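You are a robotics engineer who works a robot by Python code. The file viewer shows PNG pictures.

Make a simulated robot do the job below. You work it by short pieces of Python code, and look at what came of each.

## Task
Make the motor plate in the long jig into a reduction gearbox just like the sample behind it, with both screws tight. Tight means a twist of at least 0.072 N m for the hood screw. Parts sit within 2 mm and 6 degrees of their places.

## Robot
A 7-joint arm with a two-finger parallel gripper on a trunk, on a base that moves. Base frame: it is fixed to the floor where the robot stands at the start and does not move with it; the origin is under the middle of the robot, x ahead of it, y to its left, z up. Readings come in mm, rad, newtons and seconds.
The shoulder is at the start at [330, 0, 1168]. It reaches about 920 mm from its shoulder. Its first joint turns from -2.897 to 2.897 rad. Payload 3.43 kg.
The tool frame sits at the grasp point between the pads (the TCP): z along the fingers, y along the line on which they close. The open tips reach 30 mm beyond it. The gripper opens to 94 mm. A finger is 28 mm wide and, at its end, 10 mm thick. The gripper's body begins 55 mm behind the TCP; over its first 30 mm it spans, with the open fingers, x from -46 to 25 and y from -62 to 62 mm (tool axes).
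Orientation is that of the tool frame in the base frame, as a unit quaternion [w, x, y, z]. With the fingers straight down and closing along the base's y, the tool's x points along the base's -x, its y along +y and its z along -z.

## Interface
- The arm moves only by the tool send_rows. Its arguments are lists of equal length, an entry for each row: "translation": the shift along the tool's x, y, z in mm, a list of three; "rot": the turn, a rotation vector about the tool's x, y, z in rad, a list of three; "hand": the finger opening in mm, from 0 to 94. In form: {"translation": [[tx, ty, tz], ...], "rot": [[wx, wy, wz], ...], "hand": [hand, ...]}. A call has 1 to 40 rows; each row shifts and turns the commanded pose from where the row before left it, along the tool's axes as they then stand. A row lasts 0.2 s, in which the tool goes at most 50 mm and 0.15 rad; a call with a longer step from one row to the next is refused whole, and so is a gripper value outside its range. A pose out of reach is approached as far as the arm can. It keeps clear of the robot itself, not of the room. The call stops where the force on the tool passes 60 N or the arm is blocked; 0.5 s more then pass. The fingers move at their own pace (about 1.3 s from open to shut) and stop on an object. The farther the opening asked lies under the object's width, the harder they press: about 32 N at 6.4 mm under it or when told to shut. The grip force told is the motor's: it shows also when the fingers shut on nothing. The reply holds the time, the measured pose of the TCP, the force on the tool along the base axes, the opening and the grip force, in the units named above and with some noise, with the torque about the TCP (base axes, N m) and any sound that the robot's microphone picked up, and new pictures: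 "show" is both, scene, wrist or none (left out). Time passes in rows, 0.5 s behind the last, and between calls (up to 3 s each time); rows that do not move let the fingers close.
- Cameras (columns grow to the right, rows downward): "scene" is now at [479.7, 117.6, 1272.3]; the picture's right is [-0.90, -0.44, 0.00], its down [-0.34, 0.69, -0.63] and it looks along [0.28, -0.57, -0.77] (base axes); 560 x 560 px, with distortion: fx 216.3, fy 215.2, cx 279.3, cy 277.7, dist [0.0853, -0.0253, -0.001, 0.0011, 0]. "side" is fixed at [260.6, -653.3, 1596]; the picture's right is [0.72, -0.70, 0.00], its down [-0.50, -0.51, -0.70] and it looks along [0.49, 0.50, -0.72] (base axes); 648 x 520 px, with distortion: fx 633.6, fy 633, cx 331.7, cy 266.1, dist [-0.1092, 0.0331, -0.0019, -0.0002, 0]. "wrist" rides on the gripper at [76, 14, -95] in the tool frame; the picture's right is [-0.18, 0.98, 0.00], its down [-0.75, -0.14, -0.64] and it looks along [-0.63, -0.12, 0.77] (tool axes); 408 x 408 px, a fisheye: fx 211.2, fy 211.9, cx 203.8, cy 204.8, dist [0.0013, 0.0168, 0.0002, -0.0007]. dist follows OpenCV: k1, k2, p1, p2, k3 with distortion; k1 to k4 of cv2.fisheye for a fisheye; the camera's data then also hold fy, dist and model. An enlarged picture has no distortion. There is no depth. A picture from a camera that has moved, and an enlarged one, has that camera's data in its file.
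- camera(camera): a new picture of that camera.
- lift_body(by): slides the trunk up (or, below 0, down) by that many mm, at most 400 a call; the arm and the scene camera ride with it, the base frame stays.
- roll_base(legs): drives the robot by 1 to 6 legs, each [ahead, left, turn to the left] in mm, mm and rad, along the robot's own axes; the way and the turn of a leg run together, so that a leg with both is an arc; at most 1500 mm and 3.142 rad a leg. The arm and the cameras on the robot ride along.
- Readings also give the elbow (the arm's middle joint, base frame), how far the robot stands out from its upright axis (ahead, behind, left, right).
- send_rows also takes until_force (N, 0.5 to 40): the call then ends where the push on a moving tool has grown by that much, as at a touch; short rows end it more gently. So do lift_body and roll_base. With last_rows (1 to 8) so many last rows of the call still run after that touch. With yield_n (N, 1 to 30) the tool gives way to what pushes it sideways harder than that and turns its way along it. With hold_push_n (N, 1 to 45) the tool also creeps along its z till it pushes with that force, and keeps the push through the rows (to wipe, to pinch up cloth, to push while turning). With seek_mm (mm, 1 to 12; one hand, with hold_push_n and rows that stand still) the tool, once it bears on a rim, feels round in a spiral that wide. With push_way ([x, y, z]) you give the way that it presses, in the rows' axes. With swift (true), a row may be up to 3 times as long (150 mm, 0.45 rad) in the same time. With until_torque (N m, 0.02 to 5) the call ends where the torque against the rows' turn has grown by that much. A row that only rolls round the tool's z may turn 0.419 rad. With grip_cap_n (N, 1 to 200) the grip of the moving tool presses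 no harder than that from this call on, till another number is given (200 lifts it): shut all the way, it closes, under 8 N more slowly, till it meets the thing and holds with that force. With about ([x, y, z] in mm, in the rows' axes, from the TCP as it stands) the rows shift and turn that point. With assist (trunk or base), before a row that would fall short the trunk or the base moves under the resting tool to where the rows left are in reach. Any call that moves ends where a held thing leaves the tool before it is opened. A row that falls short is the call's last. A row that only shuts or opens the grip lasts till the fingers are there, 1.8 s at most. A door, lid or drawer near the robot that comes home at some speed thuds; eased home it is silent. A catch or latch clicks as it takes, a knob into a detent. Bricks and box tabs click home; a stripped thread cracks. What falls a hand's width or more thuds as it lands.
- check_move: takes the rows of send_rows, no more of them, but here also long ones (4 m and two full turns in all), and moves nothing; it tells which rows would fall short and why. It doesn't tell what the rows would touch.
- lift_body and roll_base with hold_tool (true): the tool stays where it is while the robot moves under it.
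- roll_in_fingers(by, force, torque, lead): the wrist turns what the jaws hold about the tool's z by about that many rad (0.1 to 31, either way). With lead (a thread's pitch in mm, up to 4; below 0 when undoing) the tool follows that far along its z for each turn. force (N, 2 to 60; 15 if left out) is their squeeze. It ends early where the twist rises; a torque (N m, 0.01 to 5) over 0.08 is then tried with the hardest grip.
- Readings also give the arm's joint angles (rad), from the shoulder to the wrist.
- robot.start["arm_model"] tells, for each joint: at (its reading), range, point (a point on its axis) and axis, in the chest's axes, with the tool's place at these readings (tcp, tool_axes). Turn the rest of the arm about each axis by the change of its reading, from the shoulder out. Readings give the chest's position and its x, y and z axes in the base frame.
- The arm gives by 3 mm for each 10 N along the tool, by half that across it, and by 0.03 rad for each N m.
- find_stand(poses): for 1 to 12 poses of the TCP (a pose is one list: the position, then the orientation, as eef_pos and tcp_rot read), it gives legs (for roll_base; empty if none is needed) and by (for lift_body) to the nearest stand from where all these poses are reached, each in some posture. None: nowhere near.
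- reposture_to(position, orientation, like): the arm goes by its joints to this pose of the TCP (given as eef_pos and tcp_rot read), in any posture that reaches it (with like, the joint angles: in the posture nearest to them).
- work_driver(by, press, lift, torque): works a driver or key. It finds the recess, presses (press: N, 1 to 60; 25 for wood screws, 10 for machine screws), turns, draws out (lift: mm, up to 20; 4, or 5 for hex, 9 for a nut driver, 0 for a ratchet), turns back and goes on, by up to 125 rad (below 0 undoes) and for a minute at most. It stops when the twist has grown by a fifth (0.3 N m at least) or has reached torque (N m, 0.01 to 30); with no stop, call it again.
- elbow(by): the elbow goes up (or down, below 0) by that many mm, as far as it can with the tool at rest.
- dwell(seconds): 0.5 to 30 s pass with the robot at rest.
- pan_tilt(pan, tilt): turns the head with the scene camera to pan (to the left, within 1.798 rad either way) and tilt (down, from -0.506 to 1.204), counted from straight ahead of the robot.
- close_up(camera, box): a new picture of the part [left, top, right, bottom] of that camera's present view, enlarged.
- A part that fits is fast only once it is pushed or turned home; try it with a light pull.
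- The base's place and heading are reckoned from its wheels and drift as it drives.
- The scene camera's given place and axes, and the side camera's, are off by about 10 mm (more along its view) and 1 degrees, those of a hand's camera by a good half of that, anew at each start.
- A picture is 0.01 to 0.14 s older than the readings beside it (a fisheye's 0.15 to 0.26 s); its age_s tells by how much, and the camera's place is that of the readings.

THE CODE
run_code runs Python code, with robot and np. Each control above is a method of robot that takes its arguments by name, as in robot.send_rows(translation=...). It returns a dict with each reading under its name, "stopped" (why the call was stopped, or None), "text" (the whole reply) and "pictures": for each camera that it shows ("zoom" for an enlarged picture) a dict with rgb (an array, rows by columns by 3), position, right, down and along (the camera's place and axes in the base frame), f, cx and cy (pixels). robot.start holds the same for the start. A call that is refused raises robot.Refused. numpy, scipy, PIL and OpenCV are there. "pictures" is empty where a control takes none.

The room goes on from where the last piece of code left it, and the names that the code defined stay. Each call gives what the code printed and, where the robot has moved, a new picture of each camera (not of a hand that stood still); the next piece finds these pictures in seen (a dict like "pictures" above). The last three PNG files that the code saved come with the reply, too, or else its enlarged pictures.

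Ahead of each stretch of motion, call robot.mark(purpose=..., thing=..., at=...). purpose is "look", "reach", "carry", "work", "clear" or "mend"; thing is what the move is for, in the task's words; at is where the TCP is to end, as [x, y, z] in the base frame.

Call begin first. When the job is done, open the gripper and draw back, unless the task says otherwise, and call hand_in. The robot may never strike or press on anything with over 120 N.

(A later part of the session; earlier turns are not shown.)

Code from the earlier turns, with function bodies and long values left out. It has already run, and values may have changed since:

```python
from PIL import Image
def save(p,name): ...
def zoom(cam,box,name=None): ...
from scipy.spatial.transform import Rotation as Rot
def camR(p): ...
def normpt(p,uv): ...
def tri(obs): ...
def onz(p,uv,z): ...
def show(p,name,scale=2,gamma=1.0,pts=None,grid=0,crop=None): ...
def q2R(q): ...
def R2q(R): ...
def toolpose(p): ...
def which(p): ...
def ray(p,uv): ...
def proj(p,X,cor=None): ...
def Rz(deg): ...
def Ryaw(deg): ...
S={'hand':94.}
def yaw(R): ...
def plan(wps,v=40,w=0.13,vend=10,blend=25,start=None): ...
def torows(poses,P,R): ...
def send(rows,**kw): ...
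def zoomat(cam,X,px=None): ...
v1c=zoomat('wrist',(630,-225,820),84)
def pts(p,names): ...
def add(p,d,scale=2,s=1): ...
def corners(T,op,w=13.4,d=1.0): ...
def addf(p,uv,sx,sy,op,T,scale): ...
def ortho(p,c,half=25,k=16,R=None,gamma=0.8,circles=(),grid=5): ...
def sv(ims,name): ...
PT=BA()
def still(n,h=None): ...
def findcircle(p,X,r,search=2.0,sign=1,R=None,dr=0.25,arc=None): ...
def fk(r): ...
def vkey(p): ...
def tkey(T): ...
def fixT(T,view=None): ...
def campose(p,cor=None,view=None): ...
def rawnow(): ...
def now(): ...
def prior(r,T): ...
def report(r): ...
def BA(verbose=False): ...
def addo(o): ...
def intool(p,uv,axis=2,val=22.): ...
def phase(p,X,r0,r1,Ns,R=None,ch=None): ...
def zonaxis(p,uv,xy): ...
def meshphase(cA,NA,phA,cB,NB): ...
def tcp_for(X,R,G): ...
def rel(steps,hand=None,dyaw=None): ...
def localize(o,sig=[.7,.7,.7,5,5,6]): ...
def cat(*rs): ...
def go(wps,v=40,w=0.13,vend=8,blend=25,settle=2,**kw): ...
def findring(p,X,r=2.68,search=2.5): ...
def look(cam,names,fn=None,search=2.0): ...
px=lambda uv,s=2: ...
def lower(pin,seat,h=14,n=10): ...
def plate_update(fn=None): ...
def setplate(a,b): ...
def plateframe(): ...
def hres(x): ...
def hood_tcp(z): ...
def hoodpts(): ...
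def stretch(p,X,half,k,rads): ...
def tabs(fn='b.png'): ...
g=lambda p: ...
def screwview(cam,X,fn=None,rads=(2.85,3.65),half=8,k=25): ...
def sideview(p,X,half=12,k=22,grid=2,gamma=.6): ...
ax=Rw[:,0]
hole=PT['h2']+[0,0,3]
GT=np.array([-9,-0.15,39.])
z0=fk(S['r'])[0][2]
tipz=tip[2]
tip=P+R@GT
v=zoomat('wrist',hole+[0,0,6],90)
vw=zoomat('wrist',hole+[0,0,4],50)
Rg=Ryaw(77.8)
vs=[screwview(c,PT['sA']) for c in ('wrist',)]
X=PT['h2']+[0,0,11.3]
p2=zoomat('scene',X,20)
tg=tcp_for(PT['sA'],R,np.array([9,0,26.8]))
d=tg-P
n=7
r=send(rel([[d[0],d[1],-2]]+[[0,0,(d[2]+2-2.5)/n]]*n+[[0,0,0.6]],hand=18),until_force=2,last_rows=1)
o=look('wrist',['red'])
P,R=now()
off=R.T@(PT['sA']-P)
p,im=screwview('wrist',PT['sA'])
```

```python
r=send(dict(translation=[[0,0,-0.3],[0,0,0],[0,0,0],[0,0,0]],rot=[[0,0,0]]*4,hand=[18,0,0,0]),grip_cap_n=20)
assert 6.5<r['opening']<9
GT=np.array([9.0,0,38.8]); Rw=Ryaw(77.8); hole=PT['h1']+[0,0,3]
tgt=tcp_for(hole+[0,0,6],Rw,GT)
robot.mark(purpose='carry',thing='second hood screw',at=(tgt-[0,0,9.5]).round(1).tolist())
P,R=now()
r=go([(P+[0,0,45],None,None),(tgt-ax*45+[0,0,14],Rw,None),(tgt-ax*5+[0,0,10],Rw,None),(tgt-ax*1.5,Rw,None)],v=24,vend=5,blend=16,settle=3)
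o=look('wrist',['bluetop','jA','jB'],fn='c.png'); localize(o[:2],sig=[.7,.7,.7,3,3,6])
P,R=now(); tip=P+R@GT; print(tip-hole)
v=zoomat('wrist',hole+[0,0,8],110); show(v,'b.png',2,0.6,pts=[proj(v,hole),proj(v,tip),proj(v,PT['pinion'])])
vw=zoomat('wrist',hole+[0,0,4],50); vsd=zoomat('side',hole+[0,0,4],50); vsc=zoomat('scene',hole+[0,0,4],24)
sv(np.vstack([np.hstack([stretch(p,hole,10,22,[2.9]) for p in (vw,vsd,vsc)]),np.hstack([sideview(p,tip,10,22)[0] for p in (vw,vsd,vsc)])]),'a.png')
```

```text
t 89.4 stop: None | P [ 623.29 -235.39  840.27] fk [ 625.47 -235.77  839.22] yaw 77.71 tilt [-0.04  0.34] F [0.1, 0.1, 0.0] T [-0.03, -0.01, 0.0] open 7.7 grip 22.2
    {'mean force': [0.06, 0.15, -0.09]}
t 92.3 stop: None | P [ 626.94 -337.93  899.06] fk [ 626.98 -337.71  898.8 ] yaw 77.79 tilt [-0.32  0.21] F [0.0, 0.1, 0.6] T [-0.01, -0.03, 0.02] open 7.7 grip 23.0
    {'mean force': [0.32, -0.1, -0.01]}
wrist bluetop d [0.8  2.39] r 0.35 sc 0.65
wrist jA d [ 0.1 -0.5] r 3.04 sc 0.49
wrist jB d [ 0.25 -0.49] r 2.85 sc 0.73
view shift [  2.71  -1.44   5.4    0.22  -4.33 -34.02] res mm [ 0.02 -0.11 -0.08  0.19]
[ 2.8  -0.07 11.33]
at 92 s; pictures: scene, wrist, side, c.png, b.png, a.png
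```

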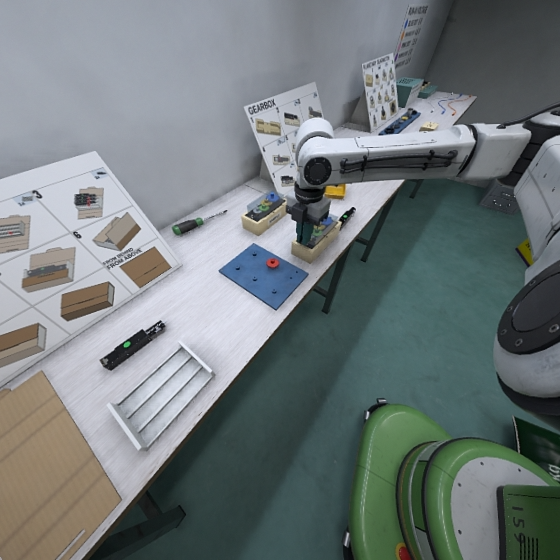

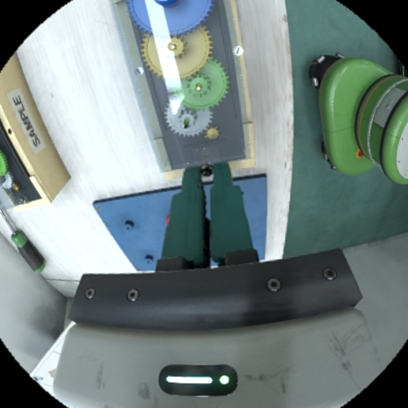

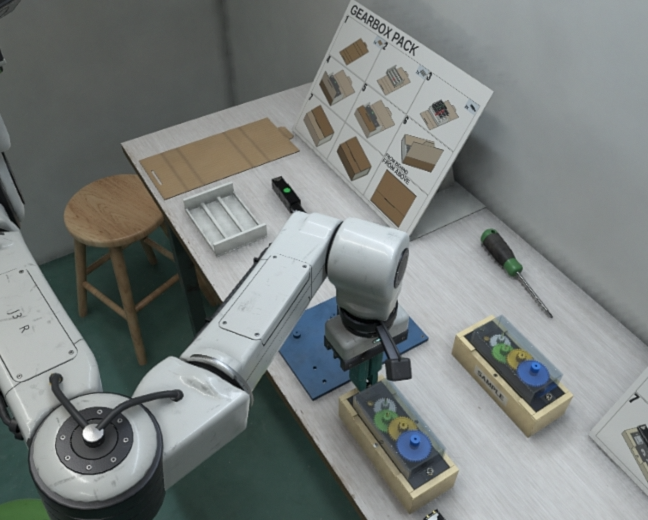

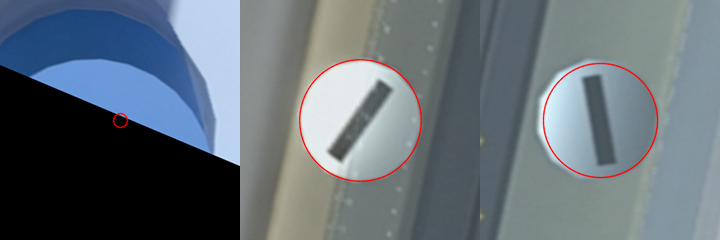

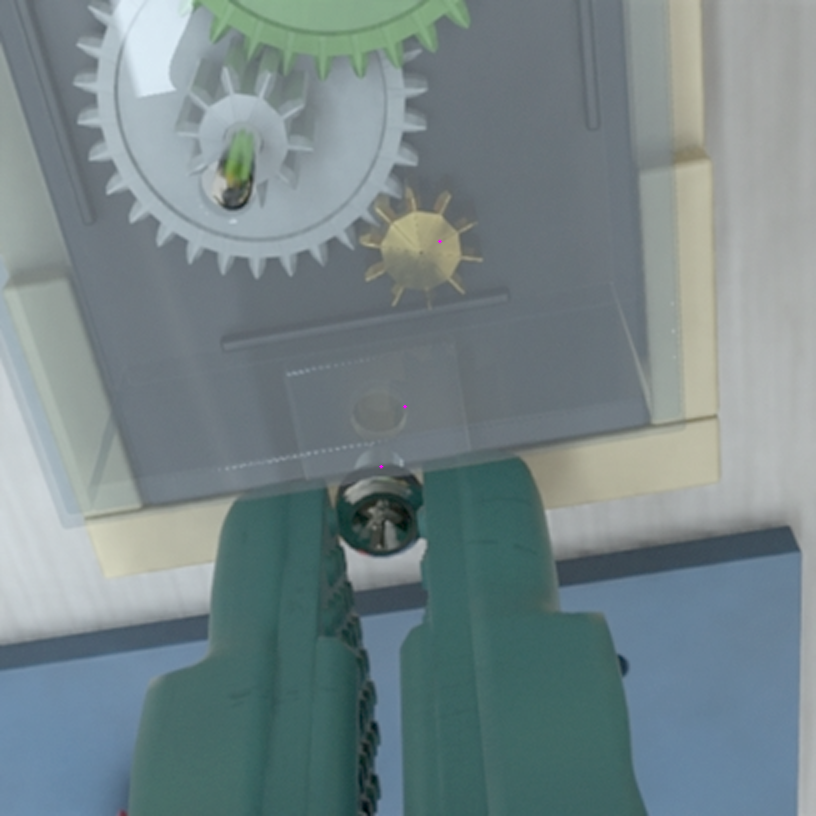

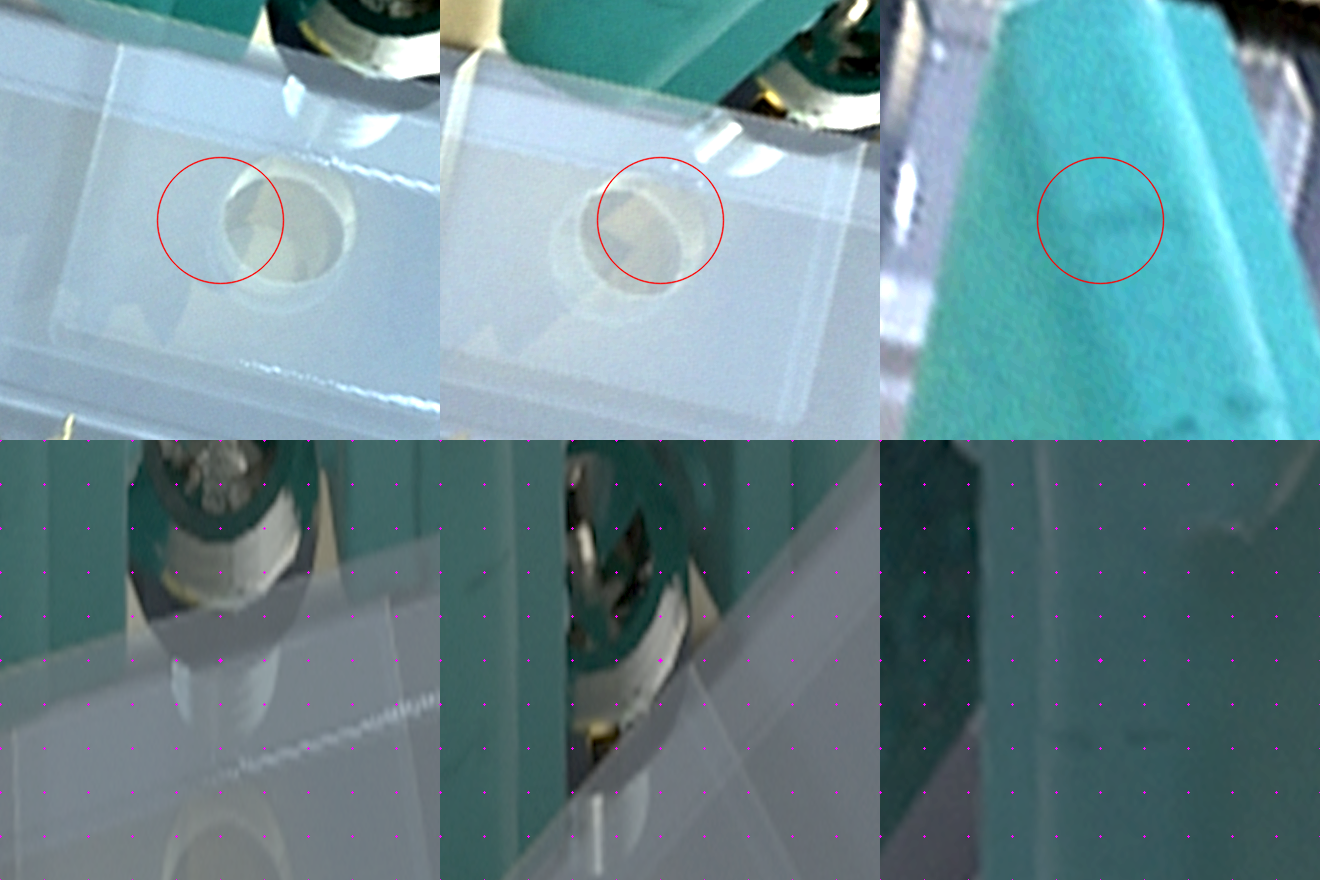

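```python
uh=proj(vw,hole+[3.3,0,0]); us=proj(vsd,hole+[-0.77,-0.6,0])
localize(o[1:],sig=[.7,.7,.7,3,3,6]); P,R=now(); tip=P+R@GT
hw=onz(vw,uh,hole[2]); print('hole wrist',hw-hole,'side',onz(vsd,us,hole[2])-hole,'pinion',onz(v,px((421,252)),PT['pinion'][2])-PT['pinion'],'tip',tip-hole)
top=P+R@[9,0,27.5]
sv([ortho(vw,top,8,30,circles=(2.85,3.65),grid=0,gamma=.5),ortho(vsd,top,8,30,circles=(2.85,3.65),grid=0,gamma=.5),sideview(vw,tip,12,20)[0],sideview(vsd,tip,12,20)[0]],'a.png')
```

```text
view shift [-0.09  0.44 -0.21  0.72  0.08 -0.73] res mm [-0.01  0.    0.02  0.  ]
hole wrist [-0.5  -0.78  0.  ] side [-0.77 -0.6   0.  ] pinion [-0.72 -0.3   0.  ] tip [0.12 1.75 5.73]
at 92 s; pictures: a.png
```

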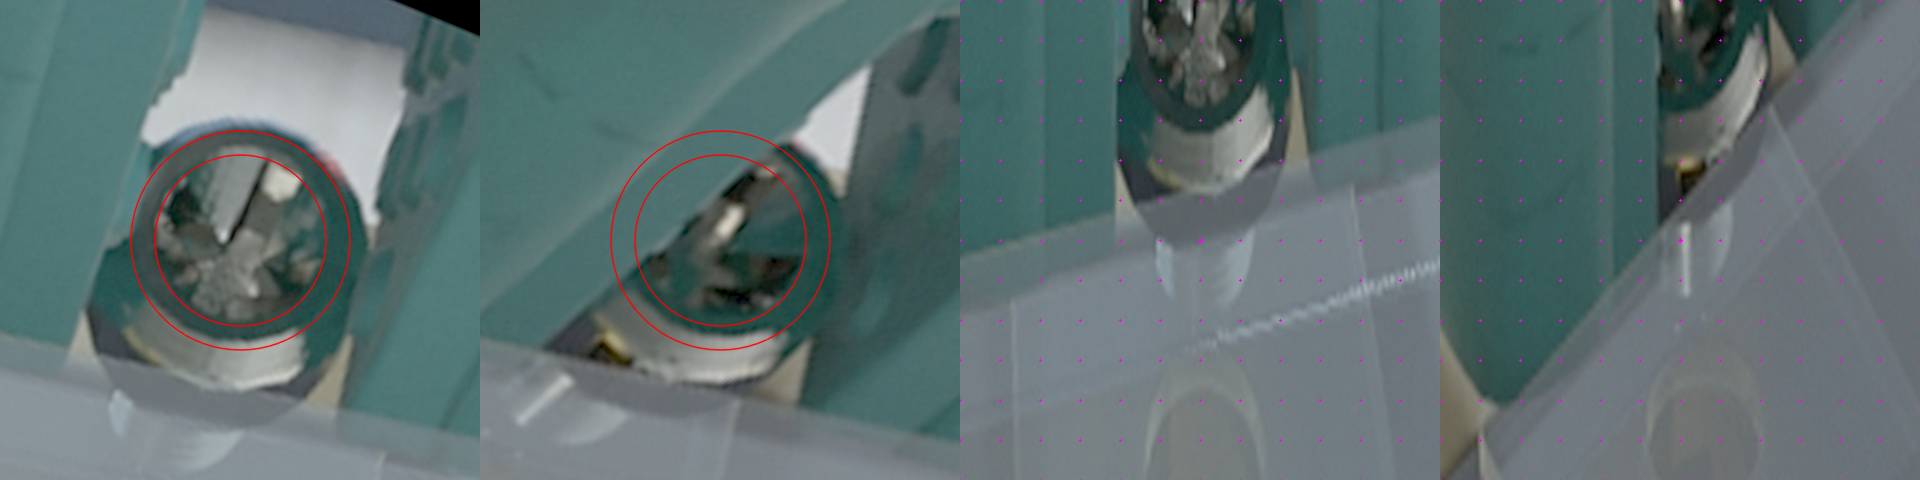

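```python
z0=fk(S['r'])[0][2]; tipz=tip[2]
r=send(rel([[-0.5,-1.8,-1.5],[-0.2,-0.7,-1.5]]+[[0,0,-1]]*9),until_force=2)
o=look('wrist',['jA','jB']); localize(o,sig=[.7,.7,.7,3,3,6])
P,R=now(); tip=P+R@GT; print(tip-hole,'by fk',tipz+fk(r)[0][2]-z0-hole[2])
v=zoomat('wrist',hole+[0,0,6],70); show(v,'b.png',2,0.6,pts=[proj(v,hole)])
vw=zoomat('wrist',hole+[0,0,4],50); vsd=zoomat('side',hole+[0,0,4],50); sv([stretch(vw,hole,10,26,[2.9]),stretch(vsd,hole,10,26,[2.9])],'a.png')
```

```text
t 95.2 stop: stopped in row 11: the force on the tool changed by as much as was asked; the commanded pose now lies on the row's line, as far along as the tool got | P [ 626.06 -340.74  888.18] fk [ 626.59 -340.37  887.8 ] yaw 77.77 tilt [-1.64 -0.57] F [-1.3, 0.8, 1.0] T [0.04, 0.03, 0.0] open 7.7 grip 22.3
    {'stopped in row 11': "the force on the tool changed by as much as was asked; the commanded pose now lies on the row's line, as far along as the tool got"}
wrist jA d [-0.47 -0.79] r 3.03 sc 0.49
wrist jB d [-0.59 -0.77] r 2.89 sc 0.76
view shift [ 0.47  0.77  0.21  0.21 -0.35  0.31] res mm [ 0.01  0.02 -0.02  0.01]
[-0.23 -0.77 -4.71] by fk -5.272026264210581
at 95 s; pictures: scene, wrist, side, b.png, a.png
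```

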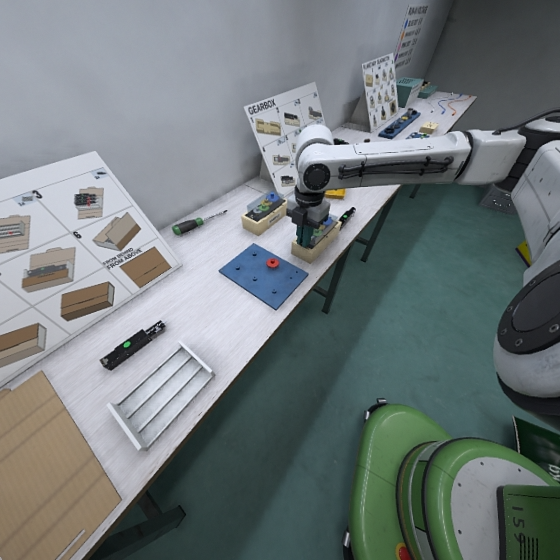

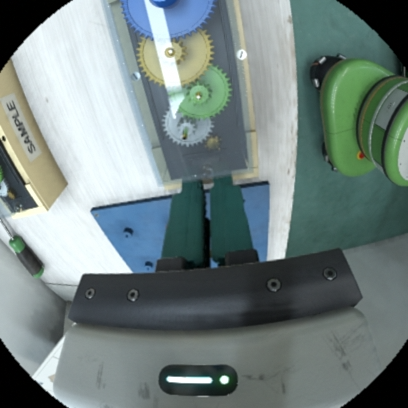

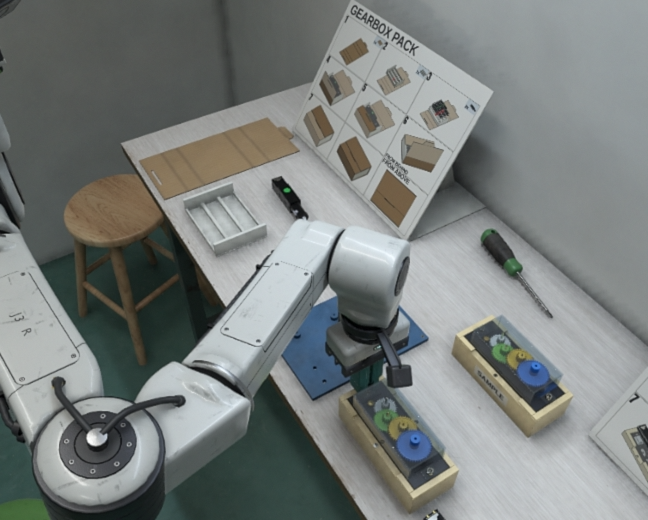

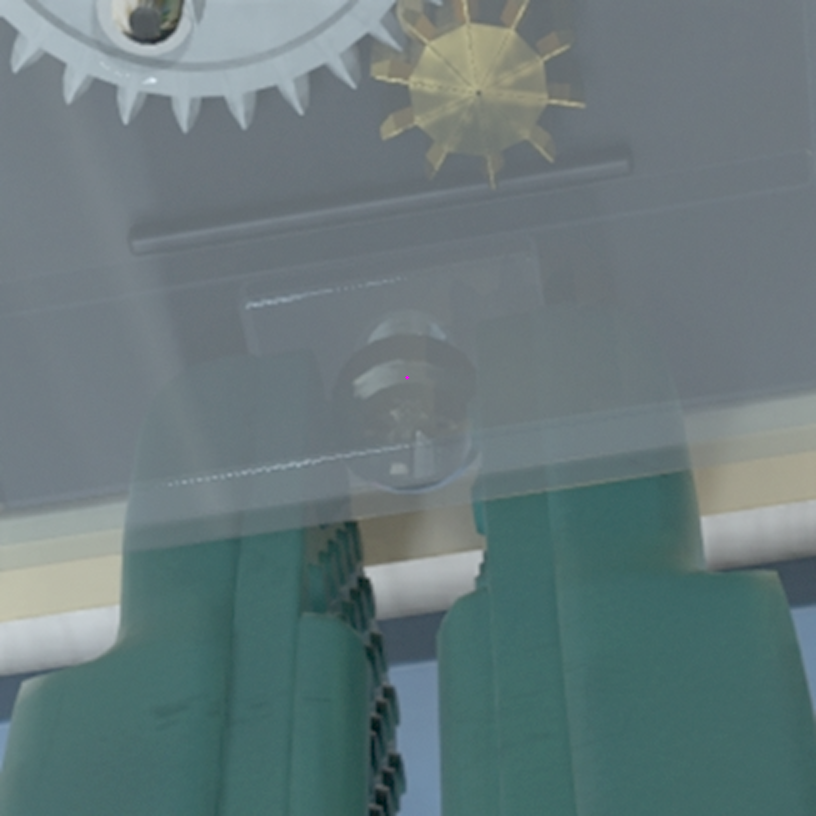

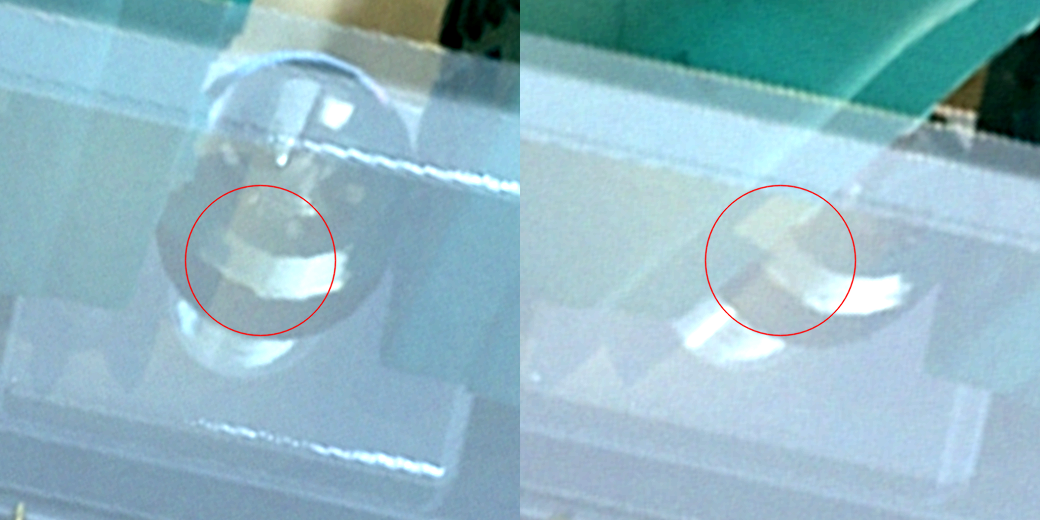

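```python
print(PT['dtip'],PT['dneck'],PT['dhole'])
A=PT['dneck']-PT['dtip']; Ls=np.linalg.norm(A); A/=Ls; print(Ls,A*100)
C=PT['dneck']+A*48
dS=zoomat('side',C,90); dC=zoomat('scene',C,45); tS=zoomat('side',PT['dtip']+A*15,50); tC=zoomat('scene',PT['dtip']+A*15,24)
def axview(p,C,A,half,k,grid=5,gamma=.7):
    o,_=campose(p); n=o-C; n-=A*(n@A); n/=np.linalg.norm(n); Rv=np.array([A,np.cross(n,A),n]).T
    return ortho(p,C,half,k,Rv,gamma,grid=grid),Rv
a,Ra=axview(dS,C,A,60,12); b,Rb=axview(dC,C,A,60,12)
sv(np.vstack([a[420:1020],b[420:1020]]),'a.png')
a,_=axview(tS,PT['dtip']+A*10,A,20,18,2); b,_=axview(tC,PT['dtip']+A*10,A,20,18,2); sv([a[160:560],b[160:560]],'b.png')
sd=robot.start['pictures']['side']; sc=robot.start['pictures']['scene']
print('table back edge',onz(sd,(500,217),800),onz(sd,(640,334),800))
print('pack card foot',onz(sd,(408,241),800),onz(sd,(486,207),800),'top',tri([(sd,(493,92)),(sc,(96,152))]))
print('gearbox card foot',onz(sd,(590,435),800),onz(sc,(279,195),800),onz(sc,(246,185),800))
print('sample jig',[onz(sd,u,850) for u in [(455,335),(492,315),(573,396),(534,421)]])
print('front edge',onz(sd,(270,380),800),onz(sd,(365,519),800))
```

```text
[ 964.17 -440.41  806.24] [ 998.83 -346.73  814.38] [1034.89 -264.12  832.04]
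100.22198109493229 [34.59 93.48  8.13]
table back edge [1110.76 -232.33  800.  ] [1045.08 -559.62  800.  ]
pack card foot [ 934.34 -154.86  800.  ] [1114.82 -196.41  800.  ] top (array([1069.79, -187.4 , 1064.7 ]), array([0.17, 0.17]))
gearbox card foot [ 824.85 -596.7   800.  ] [ 844.48 -633.97  800.  ] [1005.42 -642.67  800.  ]
sample jig [array([ 791.34, -368.09,  850.  ]), array([ 862.58, -383.6 ,  850.  ]), array([ 825.81, -550.89,  850.  ]), array([ 753.63, -534.52,  850.  ])]
front edge [ 561.57 -211.12  800.  ] [ 511.75 -456.69  800.  ]
at 95 s; pictures: a.png, b.png
```

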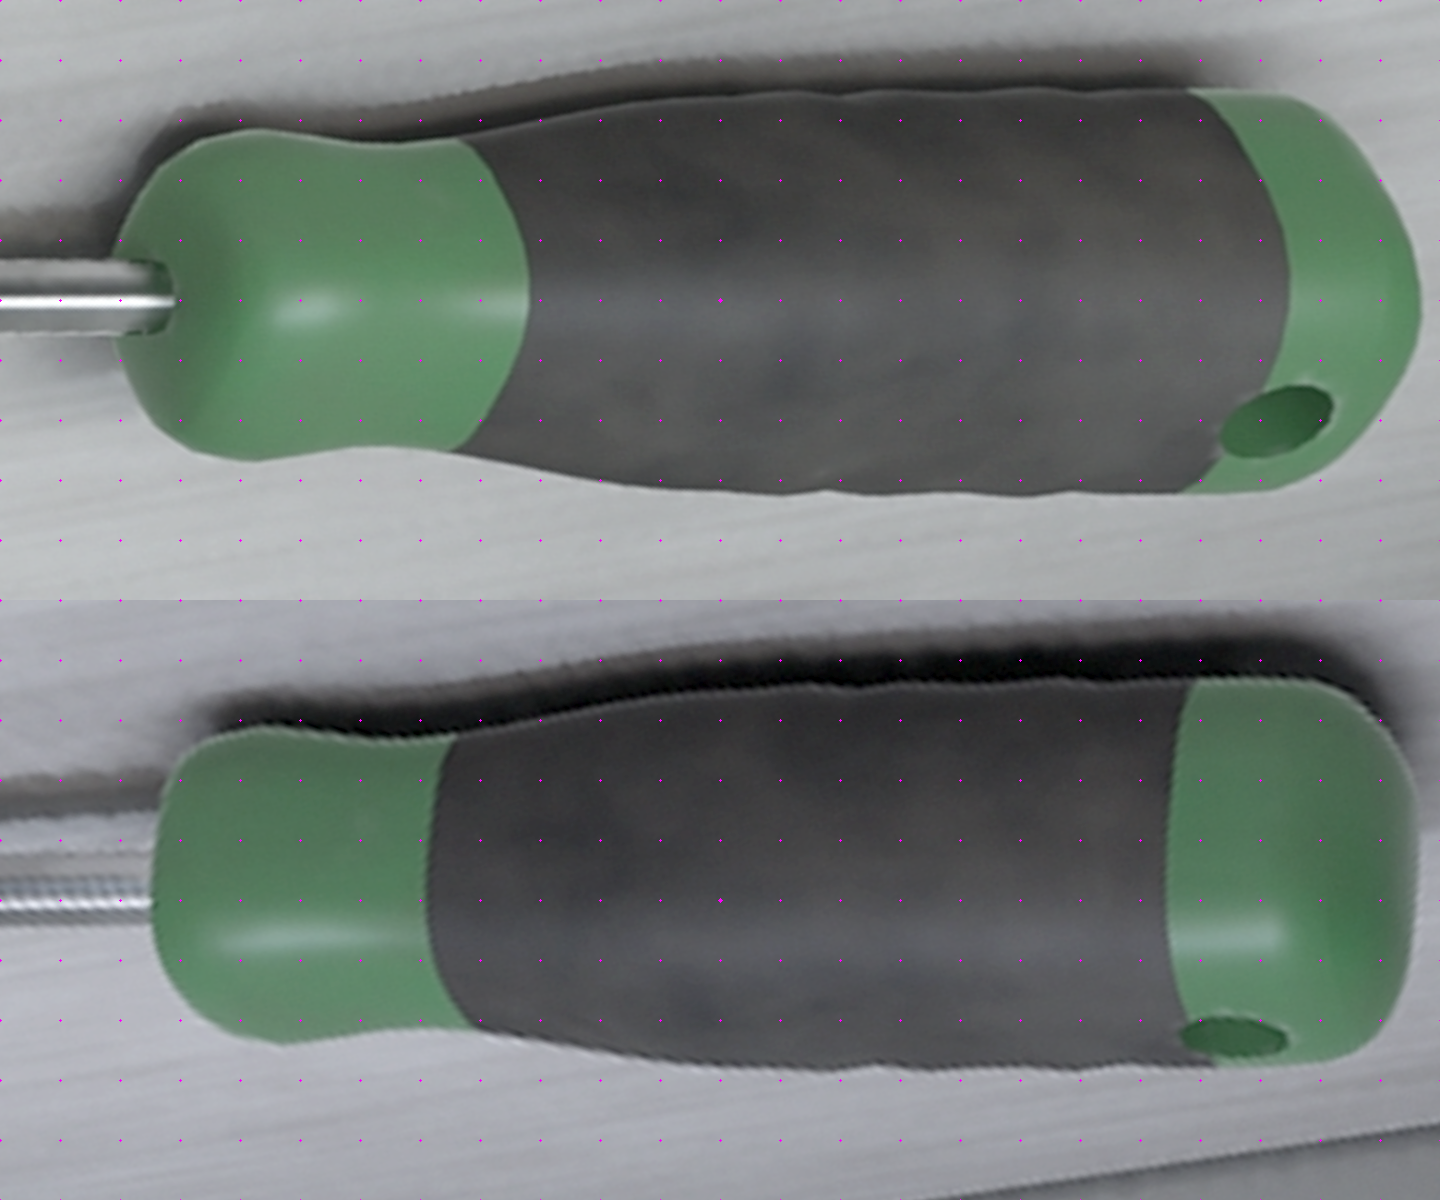

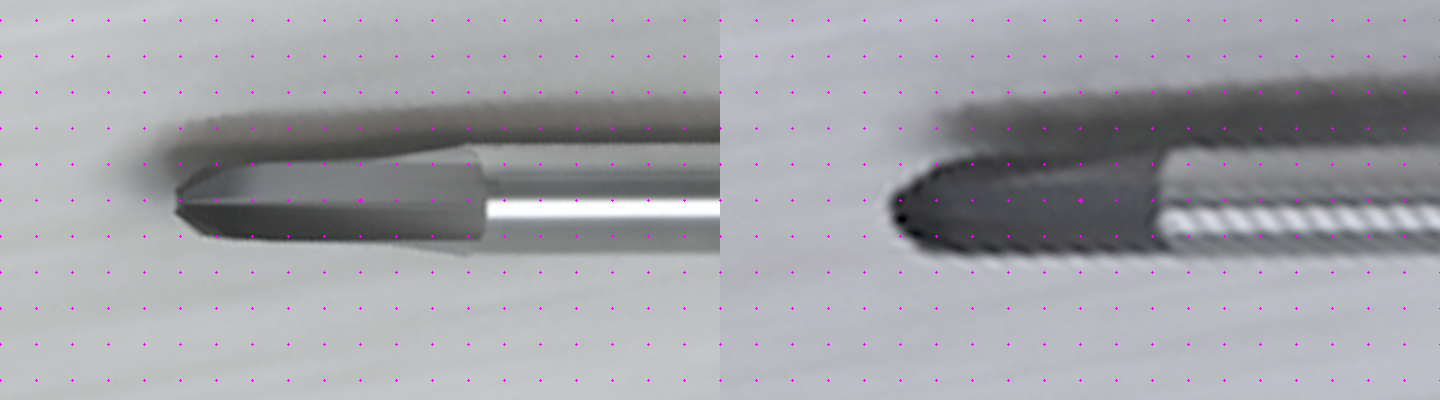

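```python
def axpt(s,a,b): return tri([(dS,proj(dS,C+Ra@[s,a,0])),(dC,proj(dC,C+Rb@[s,b,0]))])
Q1,e1=axpt(39.5,0.8,2.3); Q2,e2=axpt(-38,0.46,1.3); print(Q1,e1,Q2,e2)
DT=PT['dtip'].copy(); DA=(Q1-DT)/np.linalg.norm(Q1-DT); print('axis',DA*100,np.degrees(np.arcsin(DA[2])),np.degrees(np.arctan2(DA[1],DA[0])),'check',DT+DA*110-Q2,'butt',DT+DA*205)
E1,E2=onz(sd,(270,380),800),onz(sd,(365,519),800)
Image.fromarray(ortho(robot.start['pictures']['side'],np.array([700,-250,800.]),260,2,grid=50)).save('a.png')
ez=zoomat('scene',(560,-300,800),70); Image.fromarray(np.hstack([ortho(ez,np.array([580,-300,800.]),60,6,grid=10),ortho(v1c,np.array([580,-260,800.]),60,6,grid=10)])).save('b.png')
def Rback(az,pitch,up=True):
    z=np.array([np.cos(np.radians(az))*np.cos(np.radians(pitch)),np.sin(np.radians(az))*np.cos(np.radians(pitch)),-np.sin(np.radians(pitch))])
    x=np.array([0,0,1.])-z*z[2]; x/=np.linalg.norm(x); x*=1 if up else -1
    return np.array([x,np.cross(z,x),z]).T
def chk(poses):
    P,R=now(); return robot.check_move(**torows([(np.array(a,float),b,50) for a,b in poses],P,R))['text']
P,R=now(); pick=DT+DA*145+[0,0,20]
for name,E in [('channel',np.array([545,-295,800.])),('hood place',np.array([593,-55,800.]))]:
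    n=np.array([.98,-.2,0])
    for up in (True,False):
        Rb_=Rback(-11.5,4,up)
        ps=[(P+[0,0,50],R),(pick+[0,0,100],Ryaw(69.7)),(pick,Ryaw(69.7)),(pick+[0,0,100],Ryaw(69.7)),(E+n*20+[0,0,130],Ryaw(168.5)),(E+n*20+[0,0,36],Ryaw(168.5)),(E+n*10+[0,0,90],Ryaw(168.5)),(E-n*85+[0,0,40],Rb_),(E-n*10+[0,0,19],Rb_),(E+[0,0,140],Rb_),((610,-400,1060),Ryaw(168.5 if up else -11.5))]
        print(name,up,chk(ps))
        print('   ',robot.find_stand(poses=[list(E-n*10+[0,0,19])+R2q(Rb_),list(E-n*85+[0,0,30])+R2q(Rb_)])['text'])
```

```text
[1028.64 -264.44  819.91] [0.69 0.69] [1002.02 -337.12  814.29] [0.39 0.39]
axis [34.31 93.65  7.28] 4.1738232088740865 69.87990081958033 check [-0.12 -0.28 -0.05] butt [1034.5  -248.44  821.16]
channel True would fall short: row 2, 3, 4, 8, 9, 10, 11 (row 2: the arm is stretched; short by 36.0 mm and 0.017 rad; another posture of the arm reaches the last pose; with assist the robot looks for a place from which the rows are in reach)
    legs: []
by: 0.0
channel False would fall short: row 2, 3, 4, 8, 9, 11 (row 2: the arm is stretched; short by 36.0 mm and 0.017 rad; another posture of the arm reaches the last pose; with assist the robot looks for a place from which the rows are in reach)
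    legs: []
by: 0.0
hood place True would fall short: row 2, 3, 4, 5, 6, 7, 8, 9, 10, 11 (row 2: the arm is stretched; short by 36.0 mm and 0.017 rad; another posture of the arm reaches the last pose; with assist the robot looks for a place from which the rows are in reach)
    legs: []
by: 0.0
hood place False would fall short: row 2, 3, 4, 5, 6, 7, 8, 9, 10, 11 (row 2: the arm is stretched; short by 36.0 mm and 0.017 rad; another posture of the arm reaches the last pose; with assist the robot looks for a place from which the rows are in reach)
    legs: []
by: 0.0
at 95 s; pictures: scene, wrist, side, a.png, b.png
```

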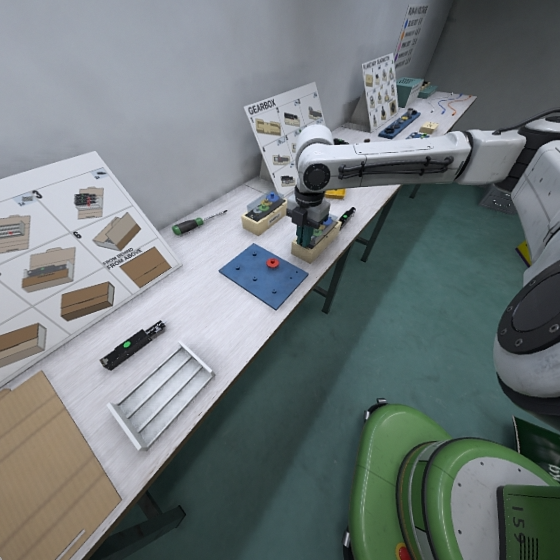

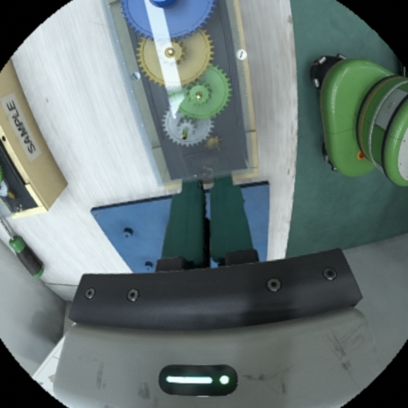

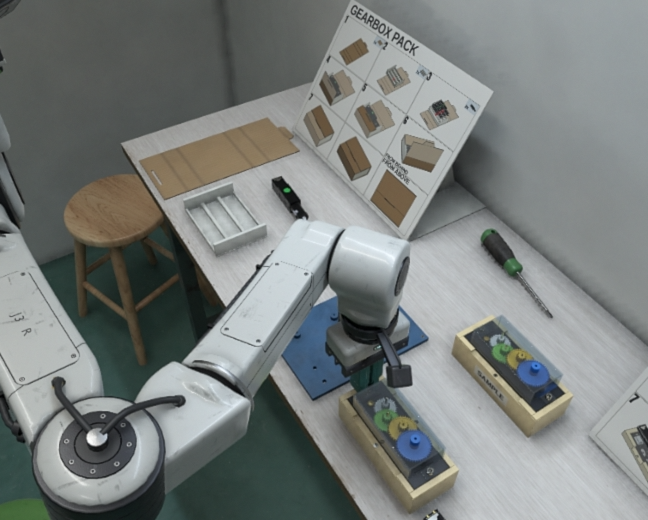

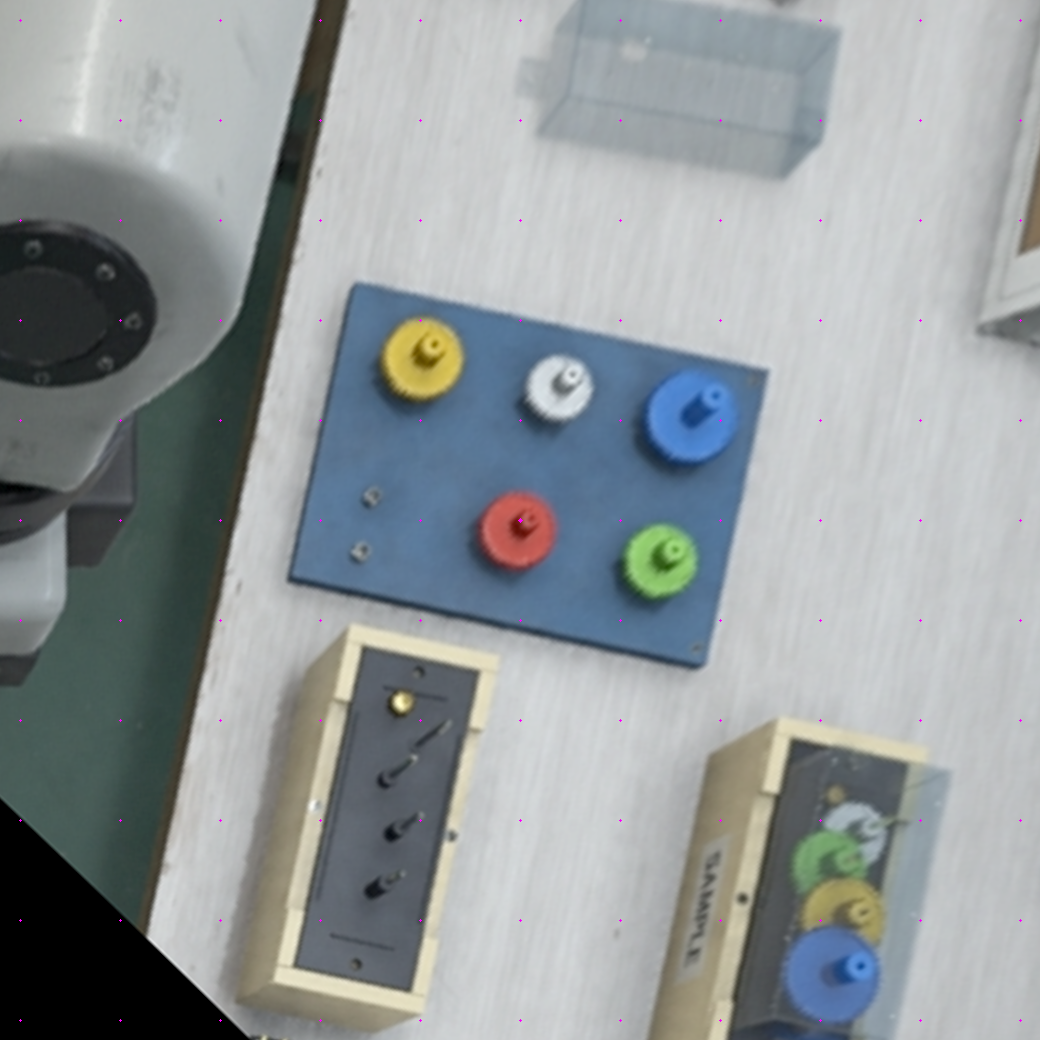

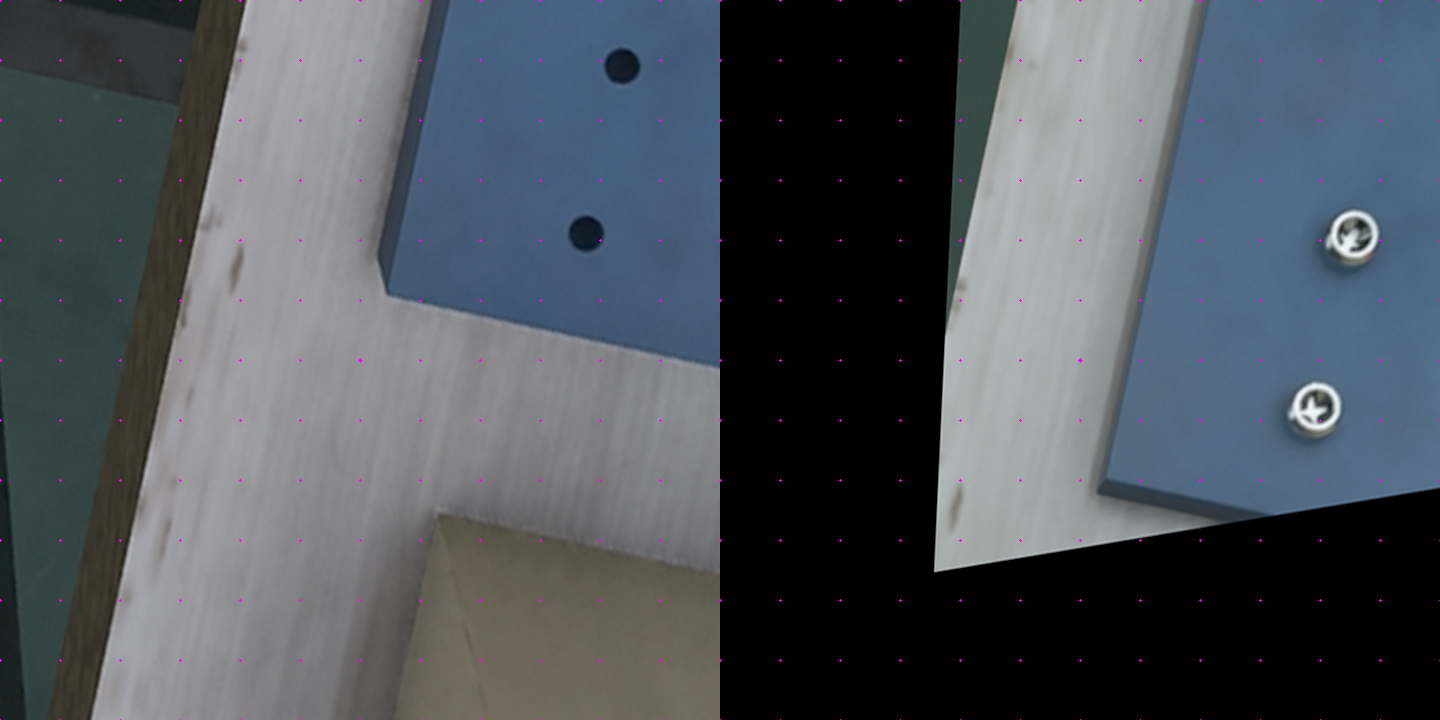

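```python
P,R=now(); n=np.array([.978,-.208,0])
for name,E in [('channel',np.array([549,-295,800.])),('hood place',np.array([599,-60,800.]))]:
  for sh in ([0,0,0],[70,0,0],[0,0,-150],[0,150,0]):
    E_=E-sh
    for up in (True,):
        Rb_=Rback(-12,4,up)
        ps=[(P+[0,0,50],R),(E_+n*20+[0,0,130],Ryaw(168)),(E_+n*20+[0,0,36],Ryaw(168)),(E_+n*10+[0,0,90],Ryaw(168)),(E_-n*10+[0,0,65],Rb_),(E_-n*10+[0,0,19],Rb_)]
        print(name,sh,up,chk(ps))
for ps in ([((610,-400,1060),Ryaw(78))],[((610,-400,1060),Ryaw(168))]): print(chk(ps))
for sh in ([0,0,-100],[40,0,-100],[60,0,0],[60,-60,0],[0,-150,0]):
    print(sh,chk([(P+[0,0,50],R),(pick+[0,0,80]-sh,Ryaw(69.7)),(pick-sh,Ryaw(69.7))]))
for t in (8,12,16):
    Rt=Rot.from_rotvec(-DA*np.radians(t)).as_matrix()@Ryaw(69.9); pk=DT+DA*145-Rt[:,2]*22
    print(t,Rt[:,2],chk([(P+[0,0,50],R),(pk+[0,0,80],Rt),(pk,Rt)]))
```

```text
channel [0, 0, 0] True would fall short: row 5, 6 (row 5: the arm would meet the robot's body; short by 5.0 mm and 0.227 rad; another posture of the arm reaches the last pose; with assist the robot looks for a place from which the rows are in reach)
channel [70, 0, 0] True would fall short: row 5, 6 (row 5: joint 4, 6 at its end (1 is at the shoulder); short by 30.0 mm and 1.396 rad; another posture of the arm reaches the last pose; with assist the robot looks for a place from which the rows are in reach)
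channel [0, 0, -150] True would fall short: row 5, 6 (row 5: joint 4 at its end (1 is at the shoulder); short by 27.0 mm and 1.222 rad; another posture of the arm reaches the last pose; with assist the robot looks for a place from which the rows are in reach)
channel [0, 150, 0] True every row is in reach
hood place [0, 0, 0] True would fall short: row 2, 3, 4, 5, 6 (row 2: joint 4, 6 at its end (1 is at the shoulder); short by 102.0 mm and 0.576 rad; another posture of the arm reaches the last pose; with assist the robot looks for a place from which the rows are in reach)
hood place [70, 0, 0] True would fall short: row 2, 3, 4, 5, 6 (row 2: joint 4 at its end (1 is at the shoulder); short by 157.0 mm and 0.855 rad; another posture of the arm reaches the last pose; with assist the robot looks for a place from which the rows are in reach)
hood place [0, 0, -150] True would fall short: row 2, 3, 4, 5, 6 (row 2: the arm would meet the robot's body; short by 102.0 mm and 0.524 rad; the last pose is in reach with the trunk moved by 50.0 mm; with assist the robot looks for a place from which the rows are in reach)
hood place [0, 150, 0] True would fall short: row 5, 6 (row 5: joint 4 at its end (1 is at the shoulder); short by 29.0 mm and 1.379 rad; another posture of the arm reaches the last pose; with assist the robot looks for a place from which the rows are in reach)
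every row is in reach
every row is in reach
[0, 0, -100] would fall short: row 2, 3 (row 2: the arm is stretched; short by 38.0 mm and 0.017 rad; no clear posture reaches the last pose from here; it does with the base 100.0 mm ahead and 0.0 to the left; it does with the tool turned by [-0.175, -0.489, 0.0] rad about the base axes; with assist the robot looks for a place from which the rows are in reach)
[40, 0, -100] every row is in reach
[60, 0, 0] every row is in reach
[60, -60, 0] every row is in reach
[0, -150, 0] every row is in reach
8 [ 0.13 -0.05 -0.99] would fall short: row 3 (row 3: the arm is stretched; short by 70.0 mm and 0.0 rad; the last pose is in reach with the trunk moved by -100.0 mm; with assist the robot looks for a place from which the rows are in reach)
12 [ 0.19 -0.07 -0.98] every row is in reach
16 [ 0.26 -0.1  -0.96] every row is in reach
at 95 s; pictures: scene, wrist, side
```

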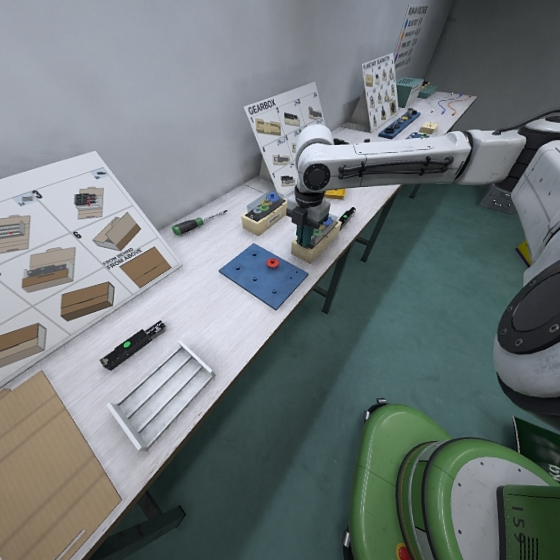

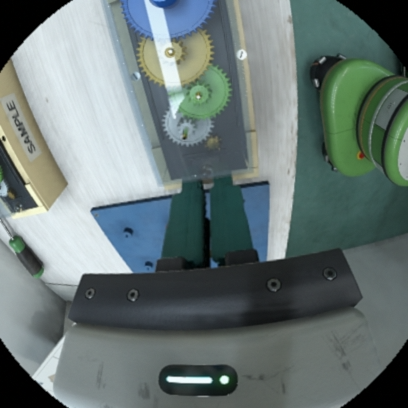

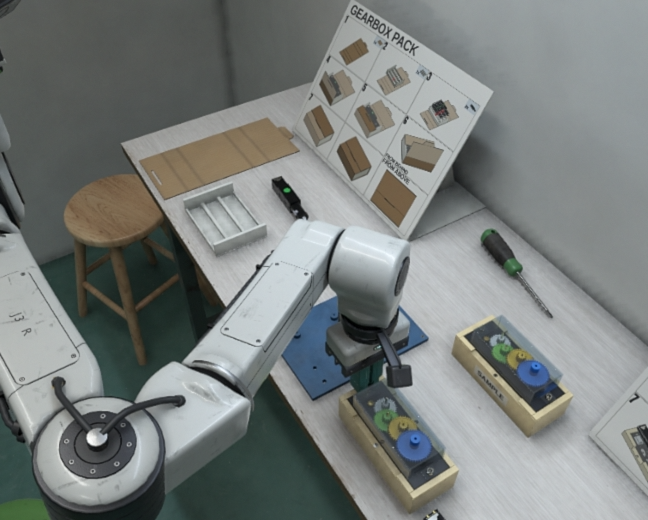

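```python
E=np.array([549,-295,800.])
Rt=Rot.from_rotvec(-DA*np.radians(14)).as_matrix()@Ryaw(69.9); pk=DT+DA*145-Rt[:,2]*22
for dz in (0,40,80,120,180):
  for az in (-12,-20):
    E_=E-[0,0,dz]; Rb_=Rback(az,4); Rs=Rz(az+360-249.9)@Rt
    ps=[(P+[0,0,50],R),(E_+n*20+[0,0,130],Rs),(E_+n*20+[0,0,38],Rs),(E_+n*10+[0,0,75],Rs),(E_-n*10+[0,0,60],Rb_),(E_-n*10+[0,0,19],Rb_),(E_+[0,0,130],Rb_),(np.array([610,-400,1060])-[0,0,dz],Ryaw(120))]
    print(dz,az,chk(ps)[:150])
  print('   pick',chk([(P+[0,0,50],R),(pk+[0,0,80-dz],Rt),(pk-[0,0,dz],Rt)])[:120])
```

```text
0 -12 would fall short: row 5, 6, 7, 8 (row 5: the arm would meet the robot's body; short by 6.0 mm and 0.332 rad; another posture of the arm reaches the la
0 -20 would fall short: row 5, 6, 7, 8 (row 5: the arm would meet the robot's body; short by 5.0 mm and 0.314 rad; another posture of the arm reaches the la
   pick every row is in reach
40 -12 would fall short: row 5, 6, 7 (row 5: the arm would meet the robot's body; short by 5.0 mm and 0.332 rad; another posture of the arm reaches the last 
40 -20 would fall short: row 5, 6, 7, 8 (row 5: joint 1, 3 at its end (1 is at the shoulder); short by 4.0 mm and 0.244 rad; another posture of the arm reach
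   pick every row is in reach
80 -12 would fall short: row 6, 8 (row 6: joint 1, 3 at its end (1 is at the shoulder); short by 37.0 mm and 0.035 rad; another posture of the arm reaches th
80 -20 would fall short: row 5, 6, 7 (row 5: joint 1, 3 at its end (1 is at the shoulder); short by 4.0 mm and 0.262 rad; another posture of the arm reaches 
   pick would fall short: row 3 (row 3: the arm is stretched; short by 26.0 mm and 0.0 rad; the last pose is in reach with the t
120 -12 would fall short: row 5, 6, 7, 8 (row 5: joint 1, 3 at its end (1 is at the shoulder); short by 3.0 mm and 0.122 rad; another posture of the arm reach
120 -20 would fall short: row 5, 6, 7, 8 (row 5: joint 1, 3 at its end (1 is at the shoulder); short by 7.0 mm and 0.349 rad; another posture of the arm reach
   pick would fall short: row 3 (row 3: the arm is stretched; short by 61.0 mm and 0.0 rad; the last pose is in reach with the t
180 -12 would fall short: row 5, 6, 7, 8 (row 5: joint 3, 7 at its end (1 is at the shoulder); short by 7.0 mm and 0.314 rad; another posture of the arm reach
180 -20 would fall short: row 5, 6, 7, 8 (row 5: joint 1, 3, 7 at its end (1 is at the shoulder); short by 7.0 mm and 0.419 rad; another posture of the arm re
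   pick would fall short: row 2, 3 (row 2: the arm is stretched; short by 18.0 mm and 0.017 rad; the last pose is in reach with
at 95 s; pictures: scene, wrist, side
```

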